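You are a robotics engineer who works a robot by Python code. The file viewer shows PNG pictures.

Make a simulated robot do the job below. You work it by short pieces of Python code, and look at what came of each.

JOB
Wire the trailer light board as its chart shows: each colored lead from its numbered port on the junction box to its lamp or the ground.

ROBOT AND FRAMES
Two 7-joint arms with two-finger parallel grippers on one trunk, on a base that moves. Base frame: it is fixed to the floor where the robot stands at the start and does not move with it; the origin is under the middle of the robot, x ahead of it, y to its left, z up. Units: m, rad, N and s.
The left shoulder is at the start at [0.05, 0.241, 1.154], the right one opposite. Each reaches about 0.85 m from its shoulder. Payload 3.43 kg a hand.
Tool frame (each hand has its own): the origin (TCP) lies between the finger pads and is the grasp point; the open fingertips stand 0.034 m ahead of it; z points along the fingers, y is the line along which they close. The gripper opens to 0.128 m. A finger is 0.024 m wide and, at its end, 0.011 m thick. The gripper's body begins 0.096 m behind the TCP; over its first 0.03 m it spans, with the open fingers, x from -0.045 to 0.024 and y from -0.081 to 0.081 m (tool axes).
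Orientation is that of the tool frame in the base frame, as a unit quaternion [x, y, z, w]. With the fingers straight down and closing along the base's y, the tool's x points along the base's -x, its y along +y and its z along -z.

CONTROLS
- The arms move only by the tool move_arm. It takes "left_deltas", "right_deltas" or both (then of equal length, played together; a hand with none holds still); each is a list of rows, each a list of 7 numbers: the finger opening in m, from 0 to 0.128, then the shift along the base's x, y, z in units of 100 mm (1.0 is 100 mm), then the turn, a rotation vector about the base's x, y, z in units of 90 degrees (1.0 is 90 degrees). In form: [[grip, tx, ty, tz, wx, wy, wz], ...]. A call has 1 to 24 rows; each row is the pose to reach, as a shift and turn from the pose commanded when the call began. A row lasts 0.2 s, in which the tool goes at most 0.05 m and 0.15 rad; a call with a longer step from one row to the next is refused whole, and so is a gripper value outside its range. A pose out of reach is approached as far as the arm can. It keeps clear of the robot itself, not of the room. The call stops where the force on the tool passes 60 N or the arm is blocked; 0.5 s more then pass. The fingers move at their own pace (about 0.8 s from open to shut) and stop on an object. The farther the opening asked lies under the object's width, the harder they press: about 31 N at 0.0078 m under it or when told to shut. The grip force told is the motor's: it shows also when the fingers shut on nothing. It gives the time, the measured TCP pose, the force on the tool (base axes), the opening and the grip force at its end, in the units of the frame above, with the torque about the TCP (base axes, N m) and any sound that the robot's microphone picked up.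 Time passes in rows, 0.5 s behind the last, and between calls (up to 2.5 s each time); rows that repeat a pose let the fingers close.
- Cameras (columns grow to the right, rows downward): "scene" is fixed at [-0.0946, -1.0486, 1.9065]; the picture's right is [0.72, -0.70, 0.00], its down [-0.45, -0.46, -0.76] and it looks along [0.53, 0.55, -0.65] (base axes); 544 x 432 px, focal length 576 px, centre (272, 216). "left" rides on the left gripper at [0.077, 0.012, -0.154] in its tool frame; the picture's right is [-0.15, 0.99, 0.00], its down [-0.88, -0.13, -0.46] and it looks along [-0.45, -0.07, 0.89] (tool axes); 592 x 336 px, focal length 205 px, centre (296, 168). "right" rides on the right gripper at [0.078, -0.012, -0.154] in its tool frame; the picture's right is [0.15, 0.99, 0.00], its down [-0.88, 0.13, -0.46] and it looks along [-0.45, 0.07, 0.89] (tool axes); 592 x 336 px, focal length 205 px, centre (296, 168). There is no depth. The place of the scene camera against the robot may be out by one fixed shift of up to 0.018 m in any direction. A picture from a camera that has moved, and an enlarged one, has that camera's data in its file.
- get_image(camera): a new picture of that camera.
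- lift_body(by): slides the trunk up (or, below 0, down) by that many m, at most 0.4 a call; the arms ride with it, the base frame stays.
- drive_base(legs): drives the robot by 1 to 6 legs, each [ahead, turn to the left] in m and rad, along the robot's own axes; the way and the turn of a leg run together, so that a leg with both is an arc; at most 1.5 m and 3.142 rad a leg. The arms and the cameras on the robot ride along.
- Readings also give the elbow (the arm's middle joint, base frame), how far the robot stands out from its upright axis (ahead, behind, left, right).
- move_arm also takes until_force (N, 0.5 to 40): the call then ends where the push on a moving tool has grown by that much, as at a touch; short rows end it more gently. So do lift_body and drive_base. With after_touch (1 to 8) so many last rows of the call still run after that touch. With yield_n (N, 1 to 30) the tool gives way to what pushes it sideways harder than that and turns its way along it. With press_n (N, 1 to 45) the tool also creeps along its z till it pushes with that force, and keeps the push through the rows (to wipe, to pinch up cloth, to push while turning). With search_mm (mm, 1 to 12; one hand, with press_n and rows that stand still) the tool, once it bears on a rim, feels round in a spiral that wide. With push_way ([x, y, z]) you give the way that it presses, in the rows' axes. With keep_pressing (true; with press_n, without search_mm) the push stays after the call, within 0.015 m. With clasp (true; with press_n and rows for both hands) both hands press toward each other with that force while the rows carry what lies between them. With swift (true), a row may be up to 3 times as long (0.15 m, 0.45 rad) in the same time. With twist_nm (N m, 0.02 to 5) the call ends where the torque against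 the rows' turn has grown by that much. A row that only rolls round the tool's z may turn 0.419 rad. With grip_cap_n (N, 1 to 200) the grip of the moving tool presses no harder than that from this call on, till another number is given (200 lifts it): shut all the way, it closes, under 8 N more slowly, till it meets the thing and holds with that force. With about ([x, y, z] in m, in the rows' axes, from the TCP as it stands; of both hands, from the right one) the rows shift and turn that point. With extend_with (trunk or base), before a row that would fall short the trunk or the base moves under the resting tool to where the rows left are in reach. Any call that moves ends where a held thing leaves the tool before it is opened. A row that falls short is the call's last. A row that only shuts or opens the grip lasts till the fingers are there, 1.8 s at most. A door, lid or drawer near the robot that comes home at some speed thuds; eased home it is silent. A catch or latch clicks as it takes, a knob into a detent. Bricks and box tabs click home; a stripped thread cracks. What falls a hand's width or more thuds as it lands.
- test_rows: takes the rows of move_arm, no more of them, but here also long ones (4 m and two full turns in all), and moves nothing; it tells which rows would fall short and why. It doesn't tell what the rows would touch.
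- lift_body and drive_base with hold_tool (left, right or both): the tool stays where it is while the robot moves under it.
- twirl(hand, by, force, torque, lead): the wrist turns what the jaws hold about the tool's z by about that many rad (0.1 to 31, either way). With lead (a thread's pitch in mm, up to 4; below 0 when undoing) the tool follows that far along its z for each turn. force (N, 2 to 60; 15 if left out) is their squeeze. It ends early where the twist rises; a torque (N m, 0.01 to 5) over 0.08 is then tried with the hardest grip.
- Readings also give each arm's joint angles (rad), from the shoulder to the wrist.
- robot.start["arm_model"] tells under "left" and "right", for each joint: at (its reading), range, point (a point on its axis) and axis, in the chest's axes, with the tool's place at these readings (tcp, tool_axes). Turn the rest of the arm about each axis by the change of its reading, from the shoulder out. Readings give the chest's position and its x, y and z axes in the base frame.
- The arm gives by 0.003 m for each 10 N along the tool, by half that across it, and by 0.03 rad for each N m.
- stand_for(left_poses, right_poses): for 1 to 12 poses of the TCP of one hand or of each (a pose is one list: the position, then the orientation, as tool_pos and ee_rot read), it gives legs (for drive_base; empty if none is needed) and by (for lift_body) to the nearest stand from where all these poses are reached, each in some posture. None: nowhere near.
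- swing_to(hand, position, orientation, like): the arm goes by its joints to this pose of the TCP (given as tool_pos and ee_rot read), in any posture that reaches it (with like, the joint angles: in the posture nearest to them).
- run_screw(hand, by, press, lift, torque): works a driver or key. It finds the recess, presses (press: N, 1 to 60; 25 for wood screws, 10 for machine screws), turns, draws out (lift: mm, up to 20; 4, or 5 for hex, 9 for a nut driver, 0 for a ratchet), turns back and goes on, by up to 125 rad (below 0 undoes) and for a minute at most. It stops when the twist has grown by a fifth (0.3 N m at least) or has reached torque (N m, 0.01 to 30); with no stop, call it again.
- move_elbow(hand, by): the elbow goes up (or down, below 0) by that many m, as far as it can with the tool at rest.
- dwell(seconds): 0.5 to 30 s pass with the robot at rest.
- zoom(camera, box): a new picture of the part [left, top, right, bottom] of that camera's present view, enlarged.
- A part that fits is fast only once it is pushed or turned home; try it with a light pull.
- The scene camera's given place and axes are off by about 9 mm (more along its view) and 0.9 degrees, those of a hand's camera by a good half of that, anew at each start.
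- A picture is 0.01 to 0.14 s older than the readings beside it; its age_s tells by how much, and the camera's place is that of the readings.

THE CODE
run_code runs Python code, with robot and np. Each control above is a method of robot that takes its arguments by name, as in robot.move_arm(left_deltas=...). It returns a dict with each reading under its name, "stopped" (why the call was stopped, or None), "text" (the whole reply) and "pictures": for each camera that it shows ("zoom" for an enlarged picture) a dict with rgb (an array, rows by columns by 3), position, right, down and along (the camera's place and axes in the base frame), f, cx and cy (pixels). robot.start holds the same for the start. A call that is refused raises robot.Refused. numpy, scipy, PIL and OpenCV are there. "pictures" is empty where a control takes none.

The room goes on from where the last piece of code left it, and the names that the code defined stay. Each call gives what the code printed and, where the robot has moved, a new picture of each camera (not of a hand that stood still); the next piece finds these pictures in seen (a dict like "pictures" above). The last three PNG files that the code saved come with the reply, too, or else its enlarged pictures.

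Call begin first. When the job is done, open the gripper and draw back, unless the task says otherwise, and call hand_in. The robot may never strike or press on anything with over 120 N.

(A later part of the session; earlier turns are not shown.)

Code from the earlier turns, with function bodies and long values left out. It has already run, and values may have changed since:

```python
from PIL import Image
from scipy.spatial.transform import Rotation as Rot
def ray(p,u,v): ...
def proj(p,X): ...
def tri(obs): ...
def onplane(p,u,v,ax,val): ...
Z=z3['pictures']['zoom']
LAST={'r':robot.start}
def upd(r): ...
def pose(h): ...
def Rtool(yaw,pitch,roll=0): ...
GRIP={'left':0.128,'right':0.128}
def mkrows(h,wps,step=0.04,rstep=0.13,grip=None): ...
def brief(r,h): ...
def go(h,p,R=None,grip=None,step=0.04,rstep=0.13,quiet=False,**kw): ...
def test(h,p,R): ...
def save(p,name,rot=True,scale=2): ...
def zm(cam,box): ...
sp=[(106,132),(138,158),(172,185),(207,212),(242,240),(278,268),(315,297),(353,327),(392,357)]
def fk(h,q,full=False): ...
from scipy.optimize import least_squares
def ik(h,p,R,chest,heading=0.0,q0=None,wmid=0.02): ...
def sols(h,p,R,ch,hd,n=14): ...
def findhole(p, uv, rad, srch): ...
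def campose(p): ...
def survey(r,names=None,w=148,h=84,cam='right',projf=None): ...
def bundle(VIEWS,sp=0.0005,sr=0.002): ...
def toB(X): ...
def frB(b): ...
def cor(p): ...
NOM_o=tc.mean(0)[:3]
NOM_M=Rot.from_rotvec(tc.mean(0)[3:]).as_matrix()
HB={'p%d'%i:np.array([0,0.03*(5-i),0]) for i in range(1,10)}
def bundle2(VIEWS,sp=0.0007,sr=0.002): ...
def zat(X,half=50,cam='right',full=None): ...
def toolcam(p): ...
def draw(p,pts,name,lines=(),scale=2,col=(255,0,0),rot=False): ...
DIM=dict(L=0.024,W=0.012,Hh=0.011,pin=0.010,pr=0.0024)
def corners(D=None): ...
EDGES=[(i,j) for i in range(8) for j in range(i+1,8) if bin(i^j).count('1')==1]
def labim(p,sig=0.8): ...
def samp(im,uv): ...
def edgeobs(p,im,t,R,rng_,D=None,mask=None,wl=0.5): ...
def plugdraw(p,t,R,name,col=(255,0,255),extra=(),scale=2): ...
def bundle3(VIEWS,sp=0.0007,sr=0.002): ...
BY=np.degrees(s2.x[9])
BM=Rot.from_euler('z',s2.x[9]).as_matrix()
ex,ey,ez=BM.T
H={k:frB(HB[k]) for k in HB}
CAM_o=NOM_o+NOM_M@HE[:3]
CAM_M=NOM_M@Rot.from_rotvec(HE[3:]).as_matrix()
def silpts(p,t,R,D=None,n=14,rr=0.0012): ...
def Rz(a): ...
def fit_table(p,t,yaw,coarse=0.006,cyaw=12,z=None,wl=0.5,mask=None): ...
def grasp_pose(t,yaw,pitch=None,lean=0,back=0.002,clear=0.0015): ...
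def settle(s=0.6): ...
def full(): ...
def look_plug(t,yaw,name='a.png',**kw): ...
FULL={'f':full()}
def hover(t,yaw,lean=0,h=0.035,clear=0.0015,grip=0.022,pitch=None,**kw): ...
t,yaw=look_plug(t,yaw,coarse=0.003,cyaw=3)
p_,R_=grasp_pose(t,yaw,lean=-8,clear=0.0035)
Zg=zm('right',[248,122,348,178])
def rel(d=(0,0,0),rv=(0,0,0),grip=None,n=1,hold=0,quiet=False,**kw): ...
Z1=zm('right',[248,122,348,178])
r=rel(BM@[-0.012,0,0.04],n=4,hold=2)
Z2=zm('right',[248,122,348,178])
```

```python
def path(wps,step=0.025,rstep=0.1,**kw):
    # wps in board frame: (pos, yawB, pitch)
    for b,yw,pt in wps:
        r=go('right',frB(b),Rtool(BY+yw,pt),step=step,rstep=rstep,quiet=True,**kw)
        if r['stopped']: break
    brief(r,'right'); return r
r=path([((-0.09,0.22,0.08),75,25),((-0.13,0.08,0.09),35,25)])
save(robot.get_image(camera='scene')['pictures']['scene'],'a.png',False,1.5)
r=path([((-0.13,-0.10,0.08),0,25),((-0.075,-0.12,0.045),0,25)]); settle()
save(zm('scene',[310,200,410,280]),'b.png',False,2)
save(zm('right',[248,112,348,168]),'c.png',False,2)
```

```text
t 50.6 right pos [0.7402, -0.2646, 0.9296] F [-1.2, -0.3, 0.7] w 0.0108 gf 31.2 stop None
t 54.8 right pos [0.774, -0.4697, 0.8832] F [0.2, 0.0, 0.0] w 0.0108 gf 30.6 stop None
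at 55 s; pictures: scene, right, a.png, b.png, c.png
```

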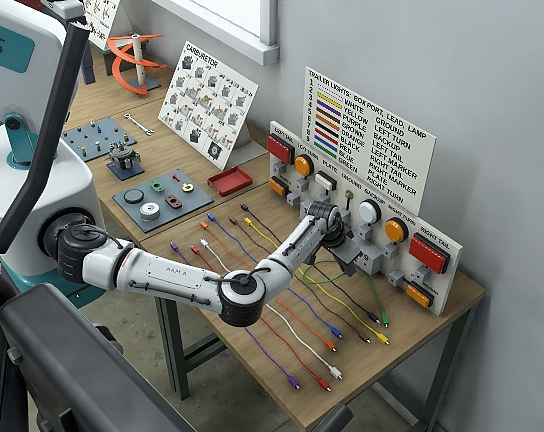

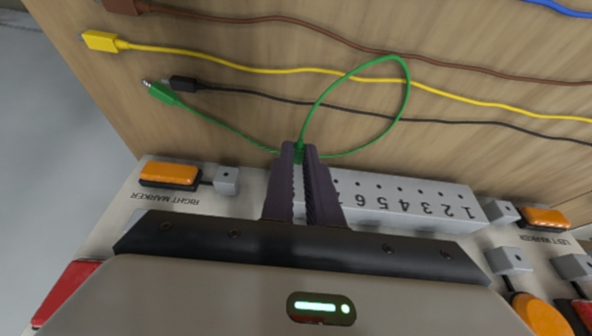

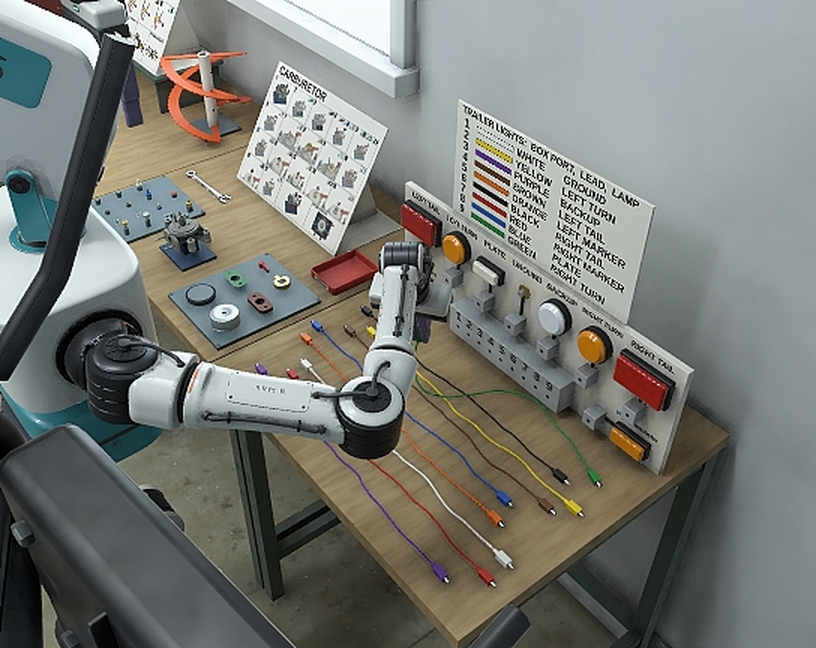

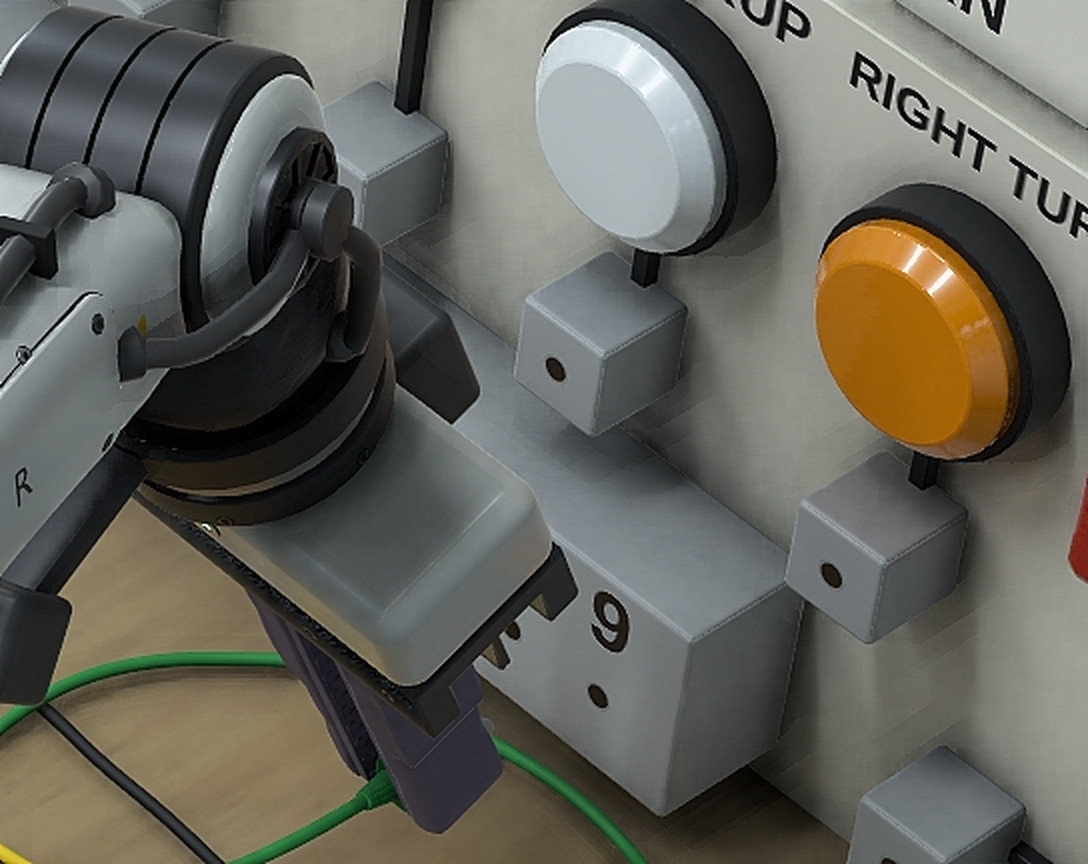

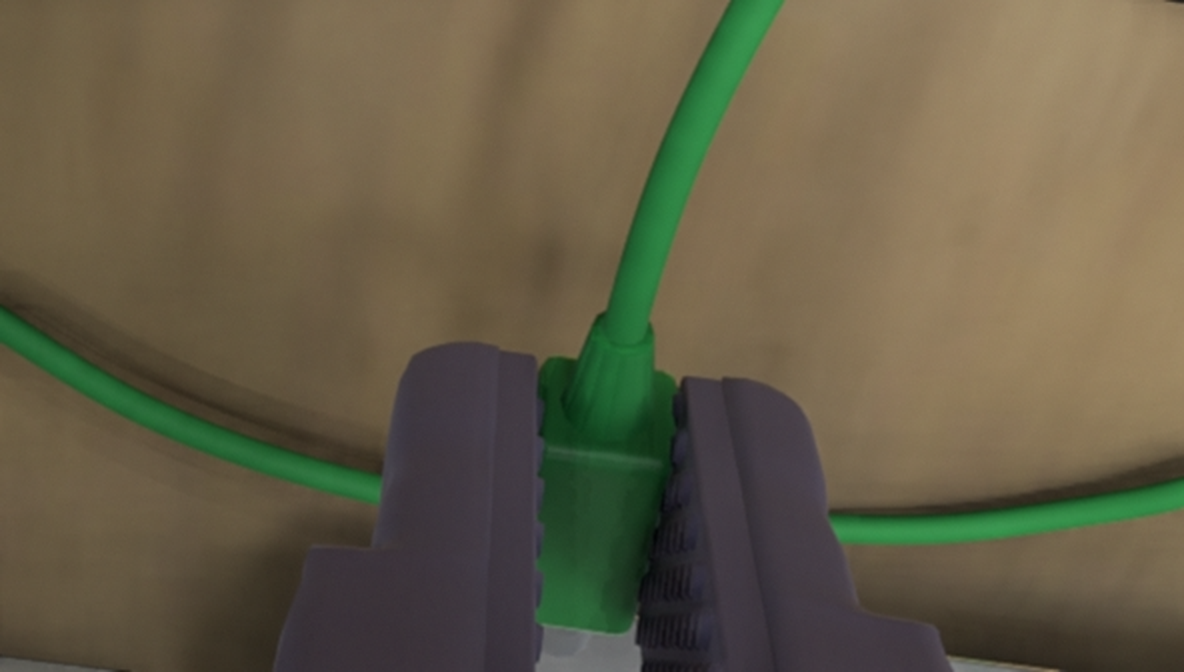

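```python
HBOX=[248,124,348,180]
def nominal_inhand(back=0.002,clear=0.0015,pitch=None):
    p_,R_=grasp_pose([0,0,0],0,pitch=pitch,back=back,clear=clear); return R_.inv().apply(-p_),R_.inv()
def fit_hand(pic,clear=0.0015,sclear=0.0005,spitch=1.0,name='b.png',pitch=None,back0=0.002):
    p=toolcam(pic); im=labim(p)
    def mk(x):
        t,R=nominal_inhand(x[0],x[1],pitch); R2=R*Rot.from_euler('y',x[2]); c=t+R.apply([-0.012,0,0])
        return c+R2.apply([0.012,0,0])+[0,x[3],0],R2
    mask=lambda X:(X[:,1]>-0.0036)&(X[:,1]<0.0048)&(np.abs(X[:,1])<0.0049)
    def pts(t,R):
        X,N=silpts(p,t,R,n=24); k=mask(X); return X[k],N[k]
    # coarse along axis
    best=(-1,)
    for b in np.arange(back0-0.006,back0+0.006,0.0003):
        t,R=mk([b,clear,0,0]); X,N=pts(t,R)
        g=np.linalg.norm((samp(im,proj(p,t+R.apply(X+N*0.0003)))-samp(im,proj(p,t+R.apply(X-N*0.0003))))*[0.6,1,1],axis=-1)
        sc=np.sqrt(g[X[:,0]>-0.012].mean())+np.sqrt(g[X[:,0]<-0.012].mean())
        if sc>best[0]: best=(sc,b)
    x=np.array([best[1],clear,0,0])
    for rg in (4,2):
        t,R=mk(x); X,n,q,g=edgeobs(p,im,t,R,rg,mask=mask,wl=0.6)
        def f(y):
            t,R=mk(y); return np.r_[((proj(p,t+R.apply(X))-q)*n).sum(1)/1.0,(y[1]-clear)/sclear,y[2]/np.radians(spitch),y[3]/0.0001]
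        sol=least_squares(f,x,loss='soft_l1',x_scale=[0.001,0.001,0.03,0.001]); x=sol.x
    t,R=mk(x)
    ang=np.linspace(0,2*np.pi,17); c=t+R.apply([DIM['pin']-DIM['pr'],0,0])
    circ=[c+DIM['pr']*(np.cos(a)*p['right']+np.sin(a)*p['down']) for a in ang]
    C=t+R.apply(corners())
    if name: draw(p,[],name,[(C[i],C[j]) for i,j in EDGES]+list(zip(circ[:-1],circ[1:])),col=(255,0,255))
    print('inhand back %.1f clear %.1f dpitch %.1f'%(x[0]*1000,x[1]*1000,np.degrees(x[2])),'res',np.round(sol.fun[:-3],1))
    return t,R
def pnp(skip=(),verbose=True):
    r=dict(LAST['r']); r['pictures']={}
    V=survey(r,[k for k in H if k not in skip and k not in USED],projf=lambda p,X:proj(cor(p),X))
    tp,Rt=V['tool']; o,M=V['cam']
    Rc=Rot.from_matrix(M@NOM_M.T); tc=o-Rc.apply(NOM_o)
    tp=(tp+tc)/2
    def f(x):
        R=Rot.from_rotvec(x[3:])*Rt; o=tp+x[:3]+R.apply(CAM_o); M=R.as_matrix()@CAM_M; out=[]
        for k,ob in V['obs'].items():
            c=M.T@(H[k]-o); out+=[(c[0]/c[2]-ob[0])/0.0002,(c[1]/c[2]-ob[1])/0.0002]
        return np.r_[out,x[:3]/0.001,x[3:]/0.002]
    sol=least_squares(f,np.zeros(6),loss='soft_l1',x_scale=0.001); x=sol.x
    sd=np.sqrt(np.diag(np.linalg.inv(sol.jac.T@sol.jac)))
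    if verbose: print('pnp',list(V['obs']),'d',x*1000,'sd',sd[:3]*1000,'maxres',np.abs(sol.fun[:-6]).max() if len(V['obs']) else None)
    return tp+x[:3],Rot.from_rotvec(x[3:])*Rt
USED=set()
IH=fit_hand(Z2,name='a.png')
IH=fit_hand(zm('right',HBOX))
TP=pnp()
def tipB(TP,IH):
    tip=TP[0]+TP[1].apply(IH[0]+IH[1].apply([DIM['pin'],0,0])); Rp=Rot.from_matrix(BM.T)*TP[1]*IH[1]
    return toB(tip),Rp
tb,Rp=tipB(TP,IH); print((tb-HB['p9'])*1000,np.degrees(Rp.as_rotvec()))
```

```text
code28:18: RuntimeWarning: Mean of empty slice.
  sc=np.sqrt(g[X[:,0]>-0.012].mean())+np.sqrt(g[X[:,0]<-0.012].mean())
numpy/_core/_methods.py:144: RuntimeWarning: invalid value encountered in scalar divide
  ret = ret.dtype.type(ret / rcount)
Traceback (most recent call last):
  File "code28", line 49, in <module>
    IH=fit_hand(Z2,name='a.png')
  File "code28", line 20, in fit_hand
    x=np.array([best[1],clear,0,0])
                ~~~~^^^
IndexError: tuple index out of range
at 55 s; pictures: none, as the robot has not moved
```

```python
def fit_hand(pic,clear=0.0015,sclear=0.0005,spitch=1.0,name='b.png',pitch=None,back0=0.002,rr=0.0012):
    p=toolcam(pic); im=labim(p)
    def mk(x):
        t,R=nominal_inhand(x[0],x[1],pitch); R2=R*Rot.from_euler('y',x[2]); c=t+R.apply([-0.012,0,0])
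        return c+R2.apply([0.012,0,0]),R2
    t,R=mk([back0,clear,0]); cam=R.inv().apply(p['position']-t)
    def edge(x,z,ys):
        c=np.array([x,0,z]); n=np.cross([0,1,0],cam-c); n/=np.linalg.norm(n)
        if n@(c-[-0.012,0,0])<0: n=-n
        return [c+n*rr+[0,y,0] for y in ys],[n]*len(ys)
    Xf,Nf=edge(-rr,0.006-rr,np.linspace(0.0015,0.0045,6)); Xr,Nr=edge(-0.024+rr,-0.006+rr,[-0.0047,-0.0043,-0.0039,0.0045,0.0048])
    X=np.array(Xf+Xr);N=np.array(Nf+Nr); nf=len(Xf)
    best=(-1,)
    for b in np.arange(back0-0.006,back0+0.006,0.0002):
        t,R=mk([b,clear,0])
        g=np.linalg.norm((samp(im,proj(p,t+R.apply(X+N*0.0003)))-samp(im,proj(p,t+R.apply(X-N*0.0003))))*[0.6,1,1],axis=-1)
        sc=np.sqrt(g[:nf].mean())+np.sqrt(g[nf:].mean())
        if sc>best[0]: best=(sc,b)
    x=np.array([best[1],clear,0])
    for rg in (5,2.5):
        t,R=mk(x); uv=proj(p,t+R.apply(X)); n=proj(p,t+R.apply(X+N*0.001))-uv; n/=np.linalg.norm(n,axis=1)[:,None]
        ss=np.arange(-rg,rg+.01,0.2); Q=uv[:,None]+n[:,None]*ss[None,:,None]
        g=np.linalg.norm((samp(im,Q+n[:,None]*0.7)-samp(im,Q-n[:,None]*0.7))*[0.6,1,1],axis=-1); q=Q[np.arange(len(X)),g.argmax(1)]
        def f(y):
            t,R=mk(y); return np.r_[((proj(p,t+R.apply(X))-q)*n).sum(1)/1.0,(y[1]-clear)/sclear,y[2]/np.radians(spitch)]
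        sol=least_squares(f,x,loss='soft_l1',x_scale=[0.001,0.001,0.03]); x=sol.x
    t,R=mk(x)
    ang=np.linspace(0,2*np.pi,17); c=t+R.apply([DIM['pin']-DIM['pr'],0,0])
    circ=[c+DIM['pr']*(np.cos(a)*p['right']+np.sin(a)*p['down']) for a in ang]
    C=t+R.apply(corners())
    if name: draw(p,[],name,[(C[i],C[j]) for i,j in EDGES]+list(zip(circ[:-1],circ[1:])),col=(255,0,255))
    print('inhand back %.1f clear %.1f dpitch %.1f'%(x[0]*1000,x[1]*1000,np.degrees(x[2])),'res',np.round(sol.fun[:-2],1))
    return t,R
USED=set()
IH=fit_hand(Z2,name='a.png')
IH=fit_hand(zm('right',HBOX))
TP=pnp()
def tipB(TP,IH):
    tip=TP[0]+TP[1].apply(IH[0]+IH[1].apply([DIM['pin'],0,0])); Rp=Rot.from_matrix(BM.T)*TP[1]*IH[1]
    return toB(tip),Rp
tb,Rp=tipB(TP,IH); print((tb-HB['p9'])*1000,np.degrees(Rp.as_rotvec()))
```

```text
inhand back 2.6 clear 1.7 dpitch 1.4 res [ 0.4  0.4  0.2  0.2 -0.  -0.   0.2 -0.2 -0.4  0.8  0.8]
inhand back 2.5 clear 1.7 dpitch 2.7 res [ 0.2  0.4  0.2  0.2 -0.   0.2  0.2 -0.2 -0.   0.4  0.8]
pnp ['RM', 'p1', 'p2', 'p3', 'p4', 'p5', 'p6'] d [ 0.0225  0.5381  0.234  -2.088  -0.1022 -0.0199] sd [0.1184 0.0785 0.1693] maxres 0.3950451719587217
[-36.7966   0.2526  12.5662] [0.181  2.7325 0.2959]
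at 55 s; pictures: a.png, b.png
```

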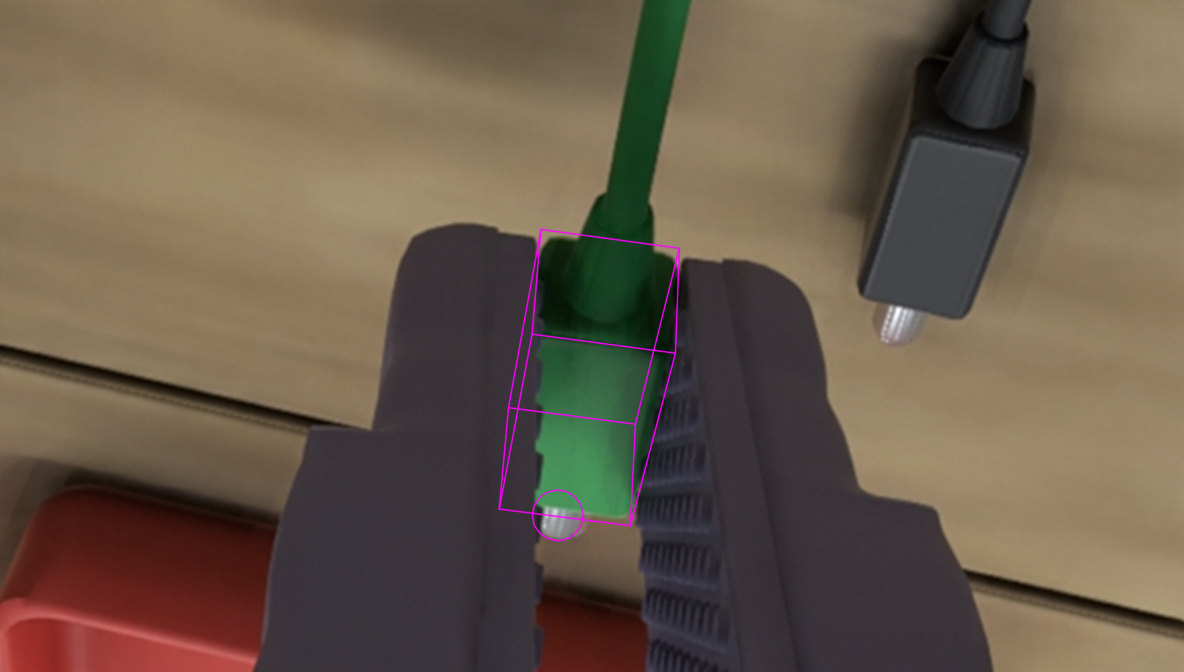

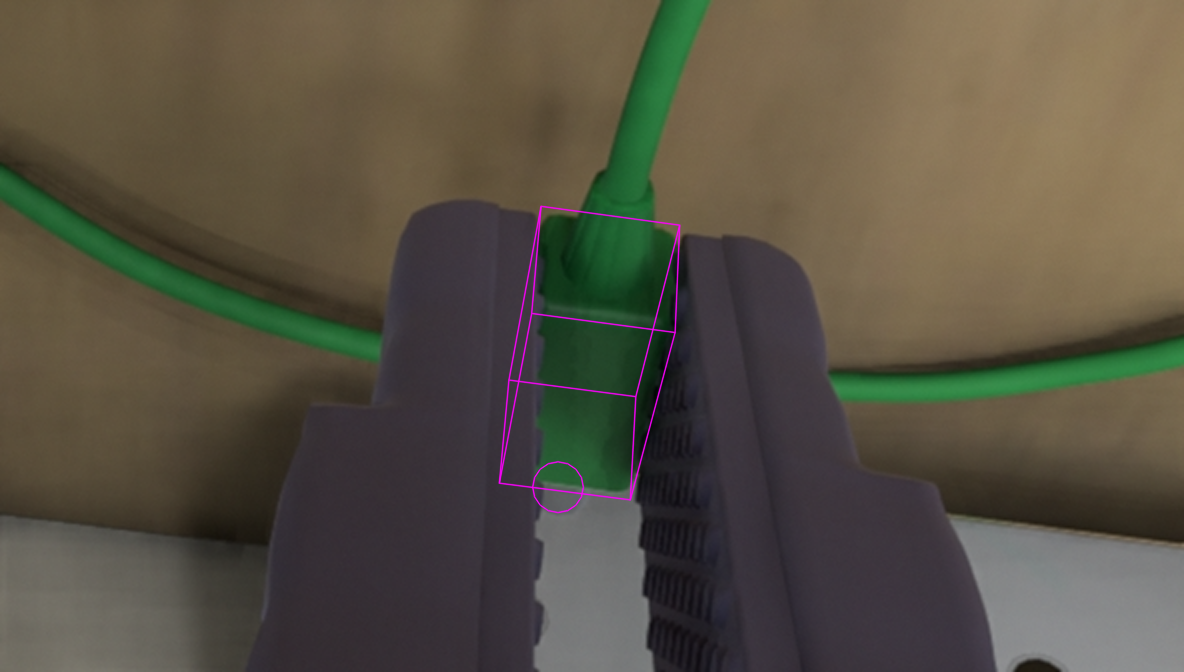

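```python
IH=fit_hand(Z2,name=None,spitch=0.15)
def align(tgt,gap,IH,TP,off=(0,0,0),rot=True):
    tb,Rp=tipB(TP,IH); tipw=frB(tb)
    rv=BM@Rp.inv().as_rotvec() if rot else np.zeros(3)
    newtip=TP[0]+Rot.from_rotvec(rv).apply(tipw-TP[0])
    d=frB(HB[tgt]+[-gap,0,0]+np.array(off))-newtip
    n=max(1,int(np.ceil(np.linalg.norm(d)/0.012)),int(np.ceil(np.linalg.norm(rv)/0.05)))
    return rel(d,rv,n=n,hold=3)
def status(tgt,**kw):
    global TP
    TP=pnp(**kw); tb,Rp=tipB(TP,IH); e=(tb-HB[tgt])*1000; print('tip-hole mm',np.round(e,2),'rot deg',np.round(np.degrees(Rp.as_rotvec()),2)); return e
r=align('p9',0.008,IH,TP); settle(0.5)
e=status('p9')
pic=zm('right',HBOX); save(pic,'a.png',False,2)
save(zm('scene',[325,225,415,297]),'b.png',False,2)
```

```text
inhand back 3.5 clear 2.6 dpitch 0.0 res [ 0.6  0.6  0.4  0.4  0.2  0.2  0.5  0.1 -0.1  0.7  1.1]
t 56.6 right pos [0.8014, -0.4722, 0.8705] F [-0.5, -0.1, -0.1] w 0.0108 gf 31.3 stop None
pnp ['p7', 'RM', 'p1', 'p2', 'p3', 'p4', 'p5', 'p6'] d [-0.2376  0.0691 -0.2668 -1.152  -0.078  -0.2046] sd [0.0874 0.0454 0.1145] maxres 0.42245839527360607
tip-hole mm [-8.22  0.09 -0.08] rot deg [-0.01 -0.09 -0.13]
at 57 s; pictures: scene, right, a.png, b.png
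```

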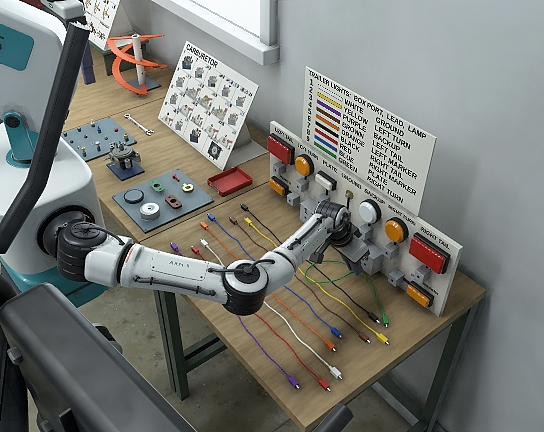

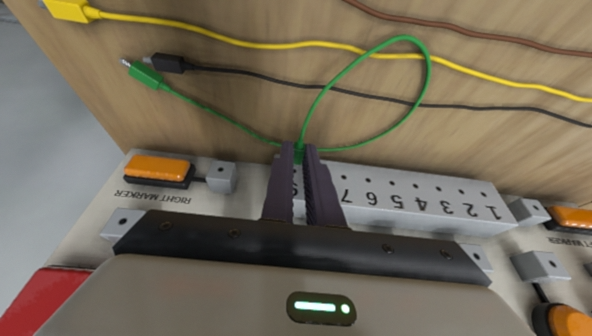

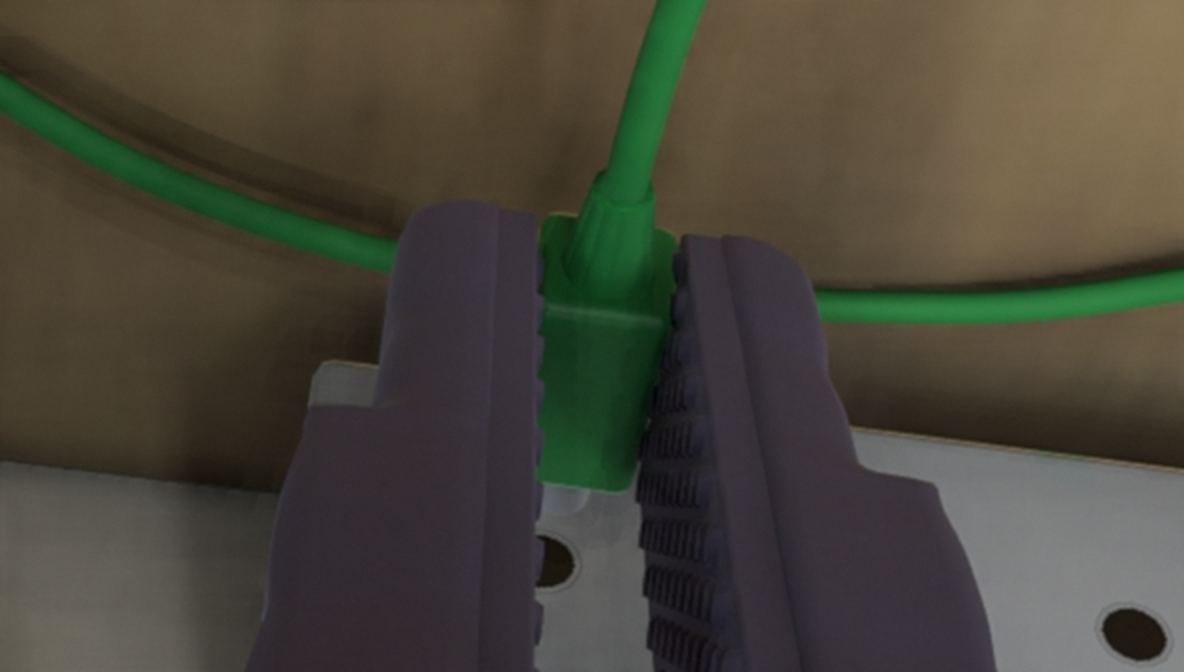

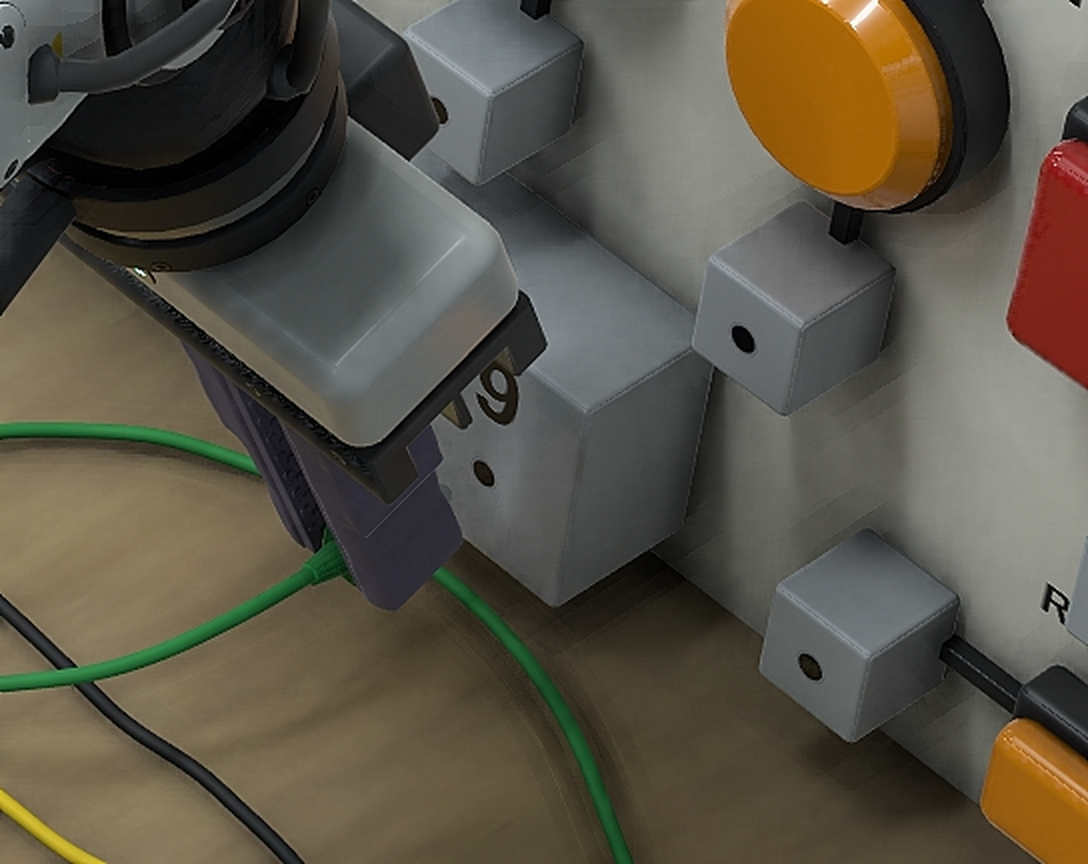

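```python
SZ=zm('scene',[325,225,415,297])
# calibrate scene camera on the holes seen in the start zooms + now
ob=[(Z,'p%d'%(i+1),sp[i]) for i in range(9)]+[(Z,'GROUND',(269,134)),(Z,'PLATE',(170,61)),(Z,'BACKUP',(373,212)),(Z,'RTURN',(495,303)),(Z,'LM',(30,49)),(SZ,'p9',(242,236)),(SZ,'RM',(405,333)),(SZ,'RTURN',(371.5,169.5))]
ob2=[]
for p,k,uv in ob:
    f=findhole(p,uv,0.0024*p['f']/1.55,3)
    if f: ob2.append((p,k,np.array(f[:2])))
def scor(p,x=None):
    x=SC if x is None else x
    o,M=campose(p); M=M@Rot.from_rotvec(x[3:]).as_matrix(); q=dict(p); q.update(position=o+x[:3],right=M[:,0],down=M[:,1],along=M[:,2]); return q
sol=least_squares(lambda x:np.r_[np.concatenate([(proj(scor(p,x),H[k])-uv)/0.3 for p,k,uv in ob2]),x[:3]/0.015,x[3:]/0.016],np.zeros(6),x_scale=0.001)
SC=sol.x; print(len(ob2),SC,np.abs(sol.fun[:-6]).max())
q=scor(SZ)
for nm,ih in (('fit',IH),('nom',nominal_inhand(0.0025,0.0016))):
    c=TP[0]+TP[1].apply(ih[0]+ih[1].apply([DIM['pin']-DIM['pr'],0,0])); b=TP[0]+TP[1].apply(ih[0]+ih[1].apply([-0.034,0,0]))
    print(nm,proj(q,c)*2,proj(q,b)*2,toB(c)-HB['p9'])
c=TP[0]+TP[1].apply(IH[0]+IH[1].apply([DIM['pin']-DIM['pr'],0,0]))
ang=np.linspace(0,2*np.pi,17); circ=[c+DIM['pr']*(np.cos(a)*q['right']+np.sin(a)*q['down']) for a in ang]
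fing=[TP[0]+TP[1].apply(v) for v in ((0.012,-0.0165,0.0),(0.012,-0.0165,0.034),(-0.012,-0.0165,0.034),(-0.012,-0.0165,0.0))]
im=draw(q,[H['p9'],TP[0]+TP[1].apply(IH[0]+IH[1].apply([-0.034,0,0]))],None,list(zip(circ[:-1],circ[1:]))+list(zip(fing[:-1],fing[1:])),scale=6)
Image.fromarray(im[1250:1950,800:1700]).save('a.png')
```

```text
17 [ 0.0009 -0.0083  0.0147 -0.0054  0.0169 -0.0008] 0.3801071514173297
fit [449.3021 494.8964] [312.8531 579.1765] [-0.0106  0.0001 -0.0001]
nom [446.5082 493.7968] [309.906 578.225] [-0.0116  0.0001  0.0009]
at 57 s; pictures: a.png
```

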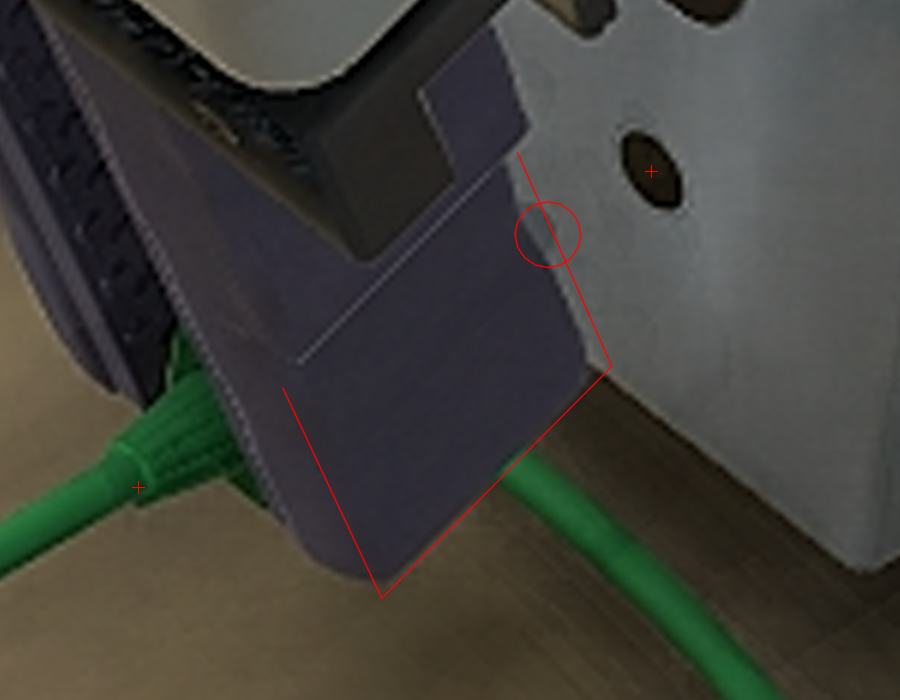

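```python
def worldcam(pic,TP):
    q=dict(pic); M=TP[1].as_matrix()@CAM_M; q.update(position=TP[0]+TP[1].apply(CAM_o),right=M[:,0],down=M[:,1],along=M[:,2]); return q
W2=worldcam(Z2,TP)
pc,res=tri([(q,(800+525)/6,(1250+232)/6),(W2,560/2,514/2)]); print((toB(pc)-HB['p9'])*1000,res)
bc,res=tri([(q,(800+128)/6,(1250+474)/6),(W2,629/2,212/2)]); print((toB(bc)-HB['p9'])*1000,res)
print('tool frame',TP[1].inv().apply(pc-TP[0]),TP[1].inv().apply(bc-TP[0]))
for b,c in ((0.0025,0.0016),(0.002,0.001),(0.0015,0.0005)):
    ih=nominal_inhand(b,c); print(b,c,ih[0]+ih[1].apply([0.0076,0,0]))
```

```text
[-13.1354   0.2158   1.5179] [array([-0. ,  0.2]), array([0.2, 0.5])]
[-53.2302   0.4833   1.7358] [array([ 0. , -0.1]), array([-0. , -0.3])]
tool frame [-0.0176  0.0001  0.0423] [0.0186 0.0003 0.025 ]
0.0025 0.0016 [-0.0187  0.      0.0435]
0.002 0.001 [-0.0185  0.      0.0427]
0.0015 0.0005 [-0.0183  0.      0.0421]
at 57 s; pictures: none, as the robot has not moved
```

```python
DIM['pin']=0.009
IH=nominal_inhand(0.0019,0.001)
r=align('p9',0.002,IH,TP)
def FB(r): 
    return np.round(BM.T@np.array(r.get('right_mean force',r['right_contact_force'])),1)
def sounds(r): return [l for l in r['text'].split('\n') if any(w in l.lower() for w in ('sound','click','heard','thud','microphone','touch','stopped'))]
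e=status('p9')
for i in range(4):
    r=rel(ex*0.0015,hold=3,quiet=True,until_force=6); print(i,FB(r),r['right_ft_torque'],r['stopped'],sounds(r),toB(r['right_tool_pos']))
    if np.linalg.norm(FB(r))>4: break
e=status('p9'); save(zm('right',HBOX),'a.png',False,2)
```

```text
t 58.0 right pos [0.8101, -0.4745, 0.8702] F [-0.4, -0.3, -0.1] w 0.0108 gf 30.7 stop None
pnp ['p7', 'RM', 'p1', 'p2', 'p3', 'p4', 'p5', 'p6'] d [-0.3145  0.8004  0.2573  0.0151 -0.183   0.0375] sd [0.0838 0.0421 0.0995] maxres 0.5866168536834345
tip-hole mm [-2.25  0.19  0.6 ] rot deg [ 0.05  0.01 -0.11]
0 [-0.2 -0.1 -0.1] [0.0, 0.0, 0.02] None [] [-0.036  -0.1206  0.0326]
1 [-0.2  0.1 -1.5] [0.02, 0.06, 0.06] None [] [-0.0357 -0.1204  0.0308]
2 [-1.9 -0.4 -2. ] [0.01, 0.16, -0.03] None [] [-0.0347 -0.1201  0.0309]
3 [-2.7 -0.5 -2.1] [0.01, 0.17, -0.03] None [] [-0.0326 -0.1197  0.0311]
pnp ['RM', 'p2', 'p3', 'p4', 'p5', 'p6', 'p7', 'p1'] d [-0.074   0.0896 -0.051  -1.8797  0.069  -0.3748] sd [0.0815 0.0401 0.0898] maxres 0.419656323434707
tip-hole mm [ 2.82 -0.02 -0.07] rot deg [ 0.03  0.35 -0.12]
at 62 s; pictures: scene, right, a.png
```

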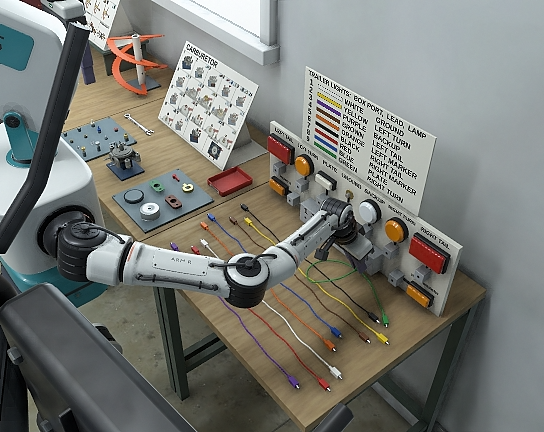

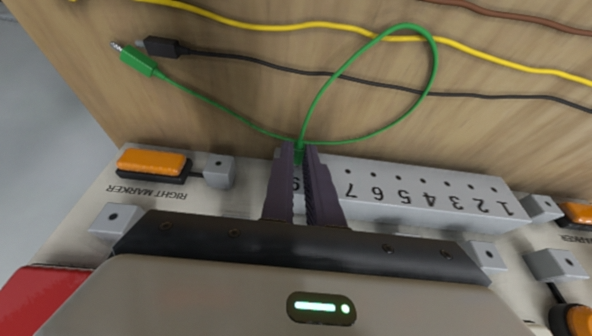

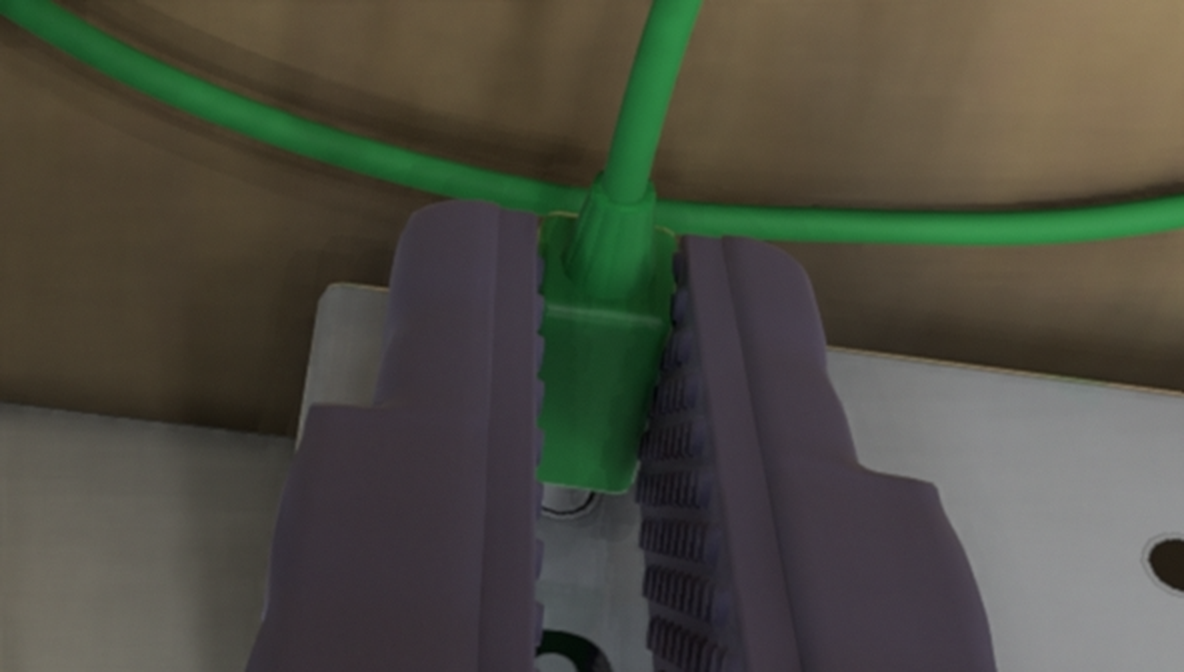

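```python
r=rel(ex*0.0015-ez*0.0005,hold=3,quiet=True); print(FB(r),sounds(r))
for i in range(7):
    r=rel(ex*0.0015,hold=3,quiet=True); print(i,FB(r),r['right_ft_torque'],r['stopped'],sounds(r),toB(r['right_tool_pos']))
    if np.linalg.norm(FB(r))>12: break
print(r['text'])
e=status('p9'); save(zm('right',HBOX),'a.png',False,2)
```

```text
[-4.8 -0.1 -0.6] []
0 [-5.8  0.3 -1.8] [0.04, 0.26, 0.04] None [] [-0.0302 -0.1196  0.0325]
1 [-7.7  0.6 -1.4] [0.04, 0.25, -0.01] None [] [-0.0308 -0.1197  0.0326]
2 [-9.7  0.2  0. ] [0.07, 0.3, 0.0] None [] [-0.0292 -0.1198  0.0317]
3 [-8.   0.4 -0.5] [0.03, 0.3, 0.04] None [] [-0.0274 -0.1201  0.032 ]
4 [-8.   0.9 -0.5] [0.05, 0.25, 0.02] None ['heard: snap'] [-0.0264 -0.1199  0.0313]
5 [-12.2   1.2   0.2] [0.08, 0.35, 0.0] None [] [-0.0259 -0.12    0.0314]
time_s: 68.3
left_tool_pos: [0.4738, 0.1557, 1.3229]
left_ee_rot: [0.049, 0.999, -0.001, 0.001]
left_contact_force: [-0.5, 0.8, 0.5]
left_mean force: [0.07, -0.05, -0.29]
left_ft_torque: [0.04, 0.0, -0.02]
left_grip_width: 0.128
left_grasp_force: 0.0
left_joint angles: [2.958, 0.606, -2.026, 1.571, -0.468, 2.005, -2.189]
left_elbow: [0.3343, 0.3835, 1.4147]
right_tool_pos: [0.8218, -0.4751, 0.8693]
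right_ee_rot: [0.056, 0.976, -0.01, 0.208]
right_contact_force: [-12.1, 2.7, -0.2]
right_mean force: [-11.96, 2.53, 0.24]
right_ft_torque: [0.08, 0.35, 0.0]
right_grip_width: 0.0108
right_grasp_force: 30.9
right_joint angles: [1.319, 0.761, -1.332, 0.976, 1.292, -1.112, 0.239]
right_elbow: [0.4262, -0.4737, 1.1008]
right joints allow a turn about the tool's z of: [2.793, -3.142]
trunk travel left (down, up): [-0.328, 0.074]
robot x, y, heading: [0.1875, -0.0076, -0.096]
stands out: [0.7, 0.28, 0.476, 0.505]
chest position: [0.1889, -0.0104, 1.1557]
chest axes: [[0.9952, -0.0982, 0.0011], [0.0982, 0.9952, -0.0001], [-0.0011, 0.0002, 1.0]]
pnp ['RM', 'p2', 'p3', 'p4', 'p5', 'p6', 'p7', 'p1'] d [ 0.3636 -0.1151  0.0751 -2.1281 -0.0925  0.0014] sd [0.0797 0.0374 0.0775] maxres 0.47186176456525014
tip-hole mm [10.04  0.   -0.3 ] rot deg [ 0.1   0.93 -0.07]
at 68 s; pictures: scene, right, a.png
```

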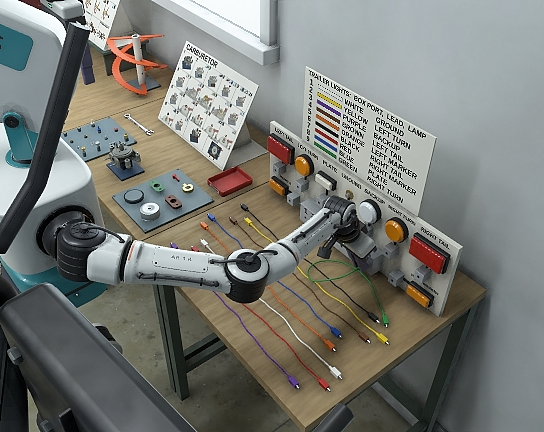

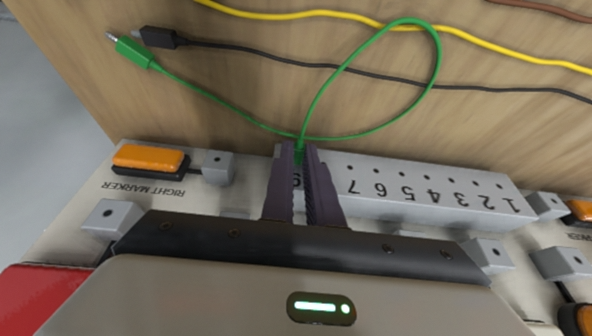

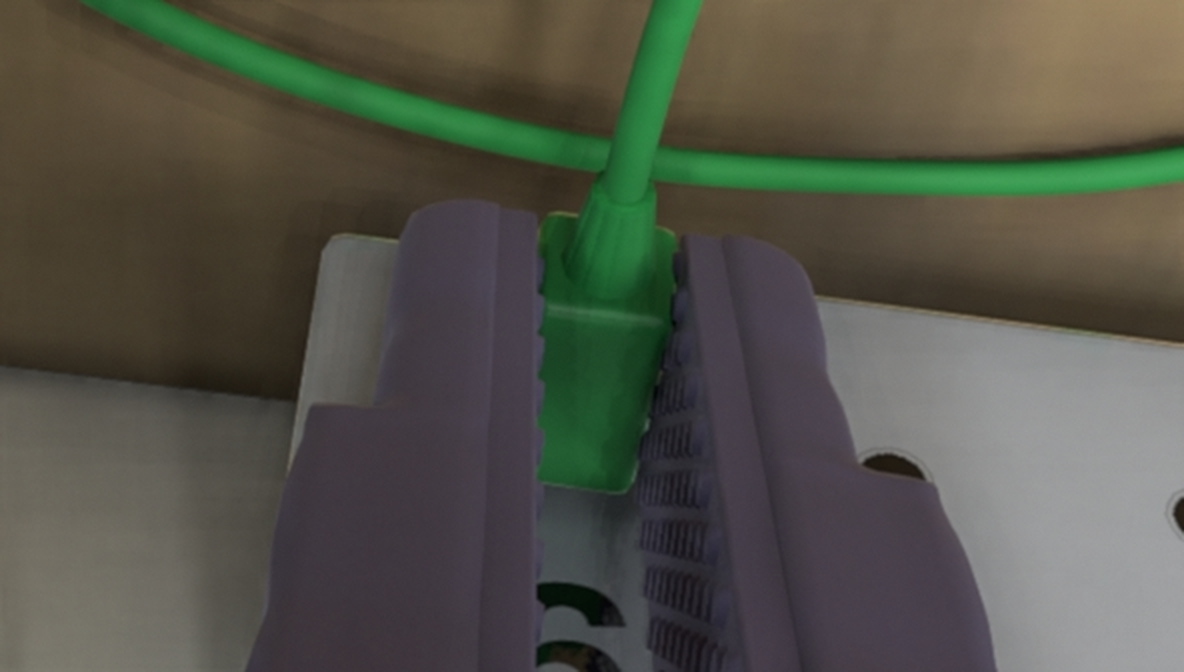

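```python
r=rel(ex*0.001,hold=3,quiet=True); print(FB(r),sounds(r))
r=rel(-ex*0.0045,n=2,hold=3,quiet=True); print(FB(r),sounds(r))
r=rel(-ex*0.0012,hold=3,quiet=True); print(FB(r),sounds(r))
e=status('p9')
```

```text
[-12.9   1.1  -0.2] []
[-4.9 -0.2 -1.7] []
[-1.5 -0.2 -1.3] []
pnp ['RM', 'p2', 'p3', 'p4', 'p5', 'p6', 'p7', 'p1'] d [ 0.0481  0.7109 -0.6002 -1.416   0.0501 -0.6625] sd [0.0794 0.0379 0.0778] maxres 0.4406163129921925
tip-hole mm [10.07  0.01 -0.22] rot deg [ 0.07  0.13 -0.13]
at 71 s; pictures: scene, 188_zoom.png, 189_zoom.png, 190_zoom.png
```

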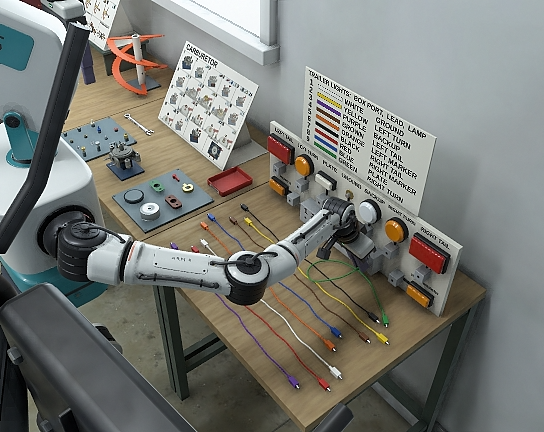

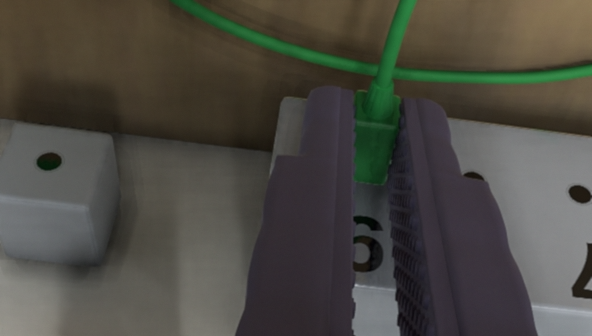

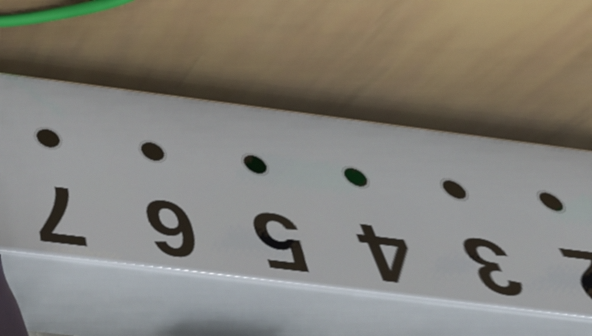

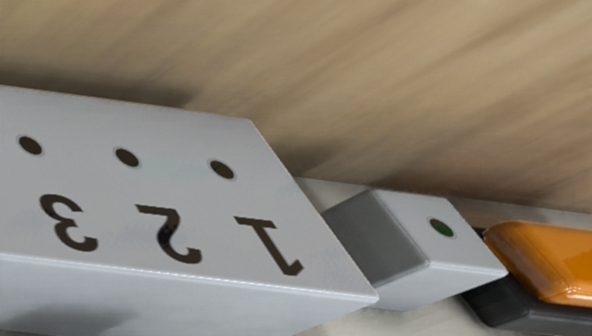

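```python
r=rel(-ex*0.0018-ez*0.0003,hold=3,quiet=True); print(FB(r),sounds(r))
e=status('p9')
r=rel(ex*0.0013,hold=2,quiet=True); print(FB(r),sounds(r))
r=rel(grip=0.017,hold=2); print(FB(r))
r=rel(BM@[-0.012,0,0.03],n=3); r=rel(BM@[-0.04,0,0.04],n=3,hold=2)
USED.add('p9')
FULL['f']=full()
save(zat(H['p9']-ex*0.015,full=FULL['f']),'a.png',True,2)
save(zm('scene',[325,235,415,307]),'b.png',False,2)
save(FULL['f'],'c.png',True,2)
```

```text
[ 3.5 -0.6 -1.2] []
pnp ['RM', 'p2', 'p3', 'p4', 'p5', 'p6', 'p7', 'p1'] d [ 0.832   0.2539  0.8343 -0.6827 -0.1991 -0.3934] sd [0.0789 0.0368 0.0781] maxres 0.4627635327586477
tip-hole mm [10.06  0.03 -0.16] rot deg [ 0.03 -0.36 -0.14]
[ 3.1 -0.1 -1.5] []
t 74.2 right pos [0.8204, -0.4747, 0.8679] F [-0.9, -0.2, -0.3] w 0.0167 gf 0.0 stop None
[ 1.3 -0.2 -0.3]
t 75.3 right pos [0.8073, -0.4743, 0.9007] F [0.2, -0.8, 0.7] w 0.0167 gf 0.2 stop None
t 76.5 right pos [0.7687, -0.468, 0.9398] F [-0.5, 0.1, -0.2] w 0.0167 gf 0.0 stop None
at 76 s; pictures: scene, right, a.png, b.png, c.png
```

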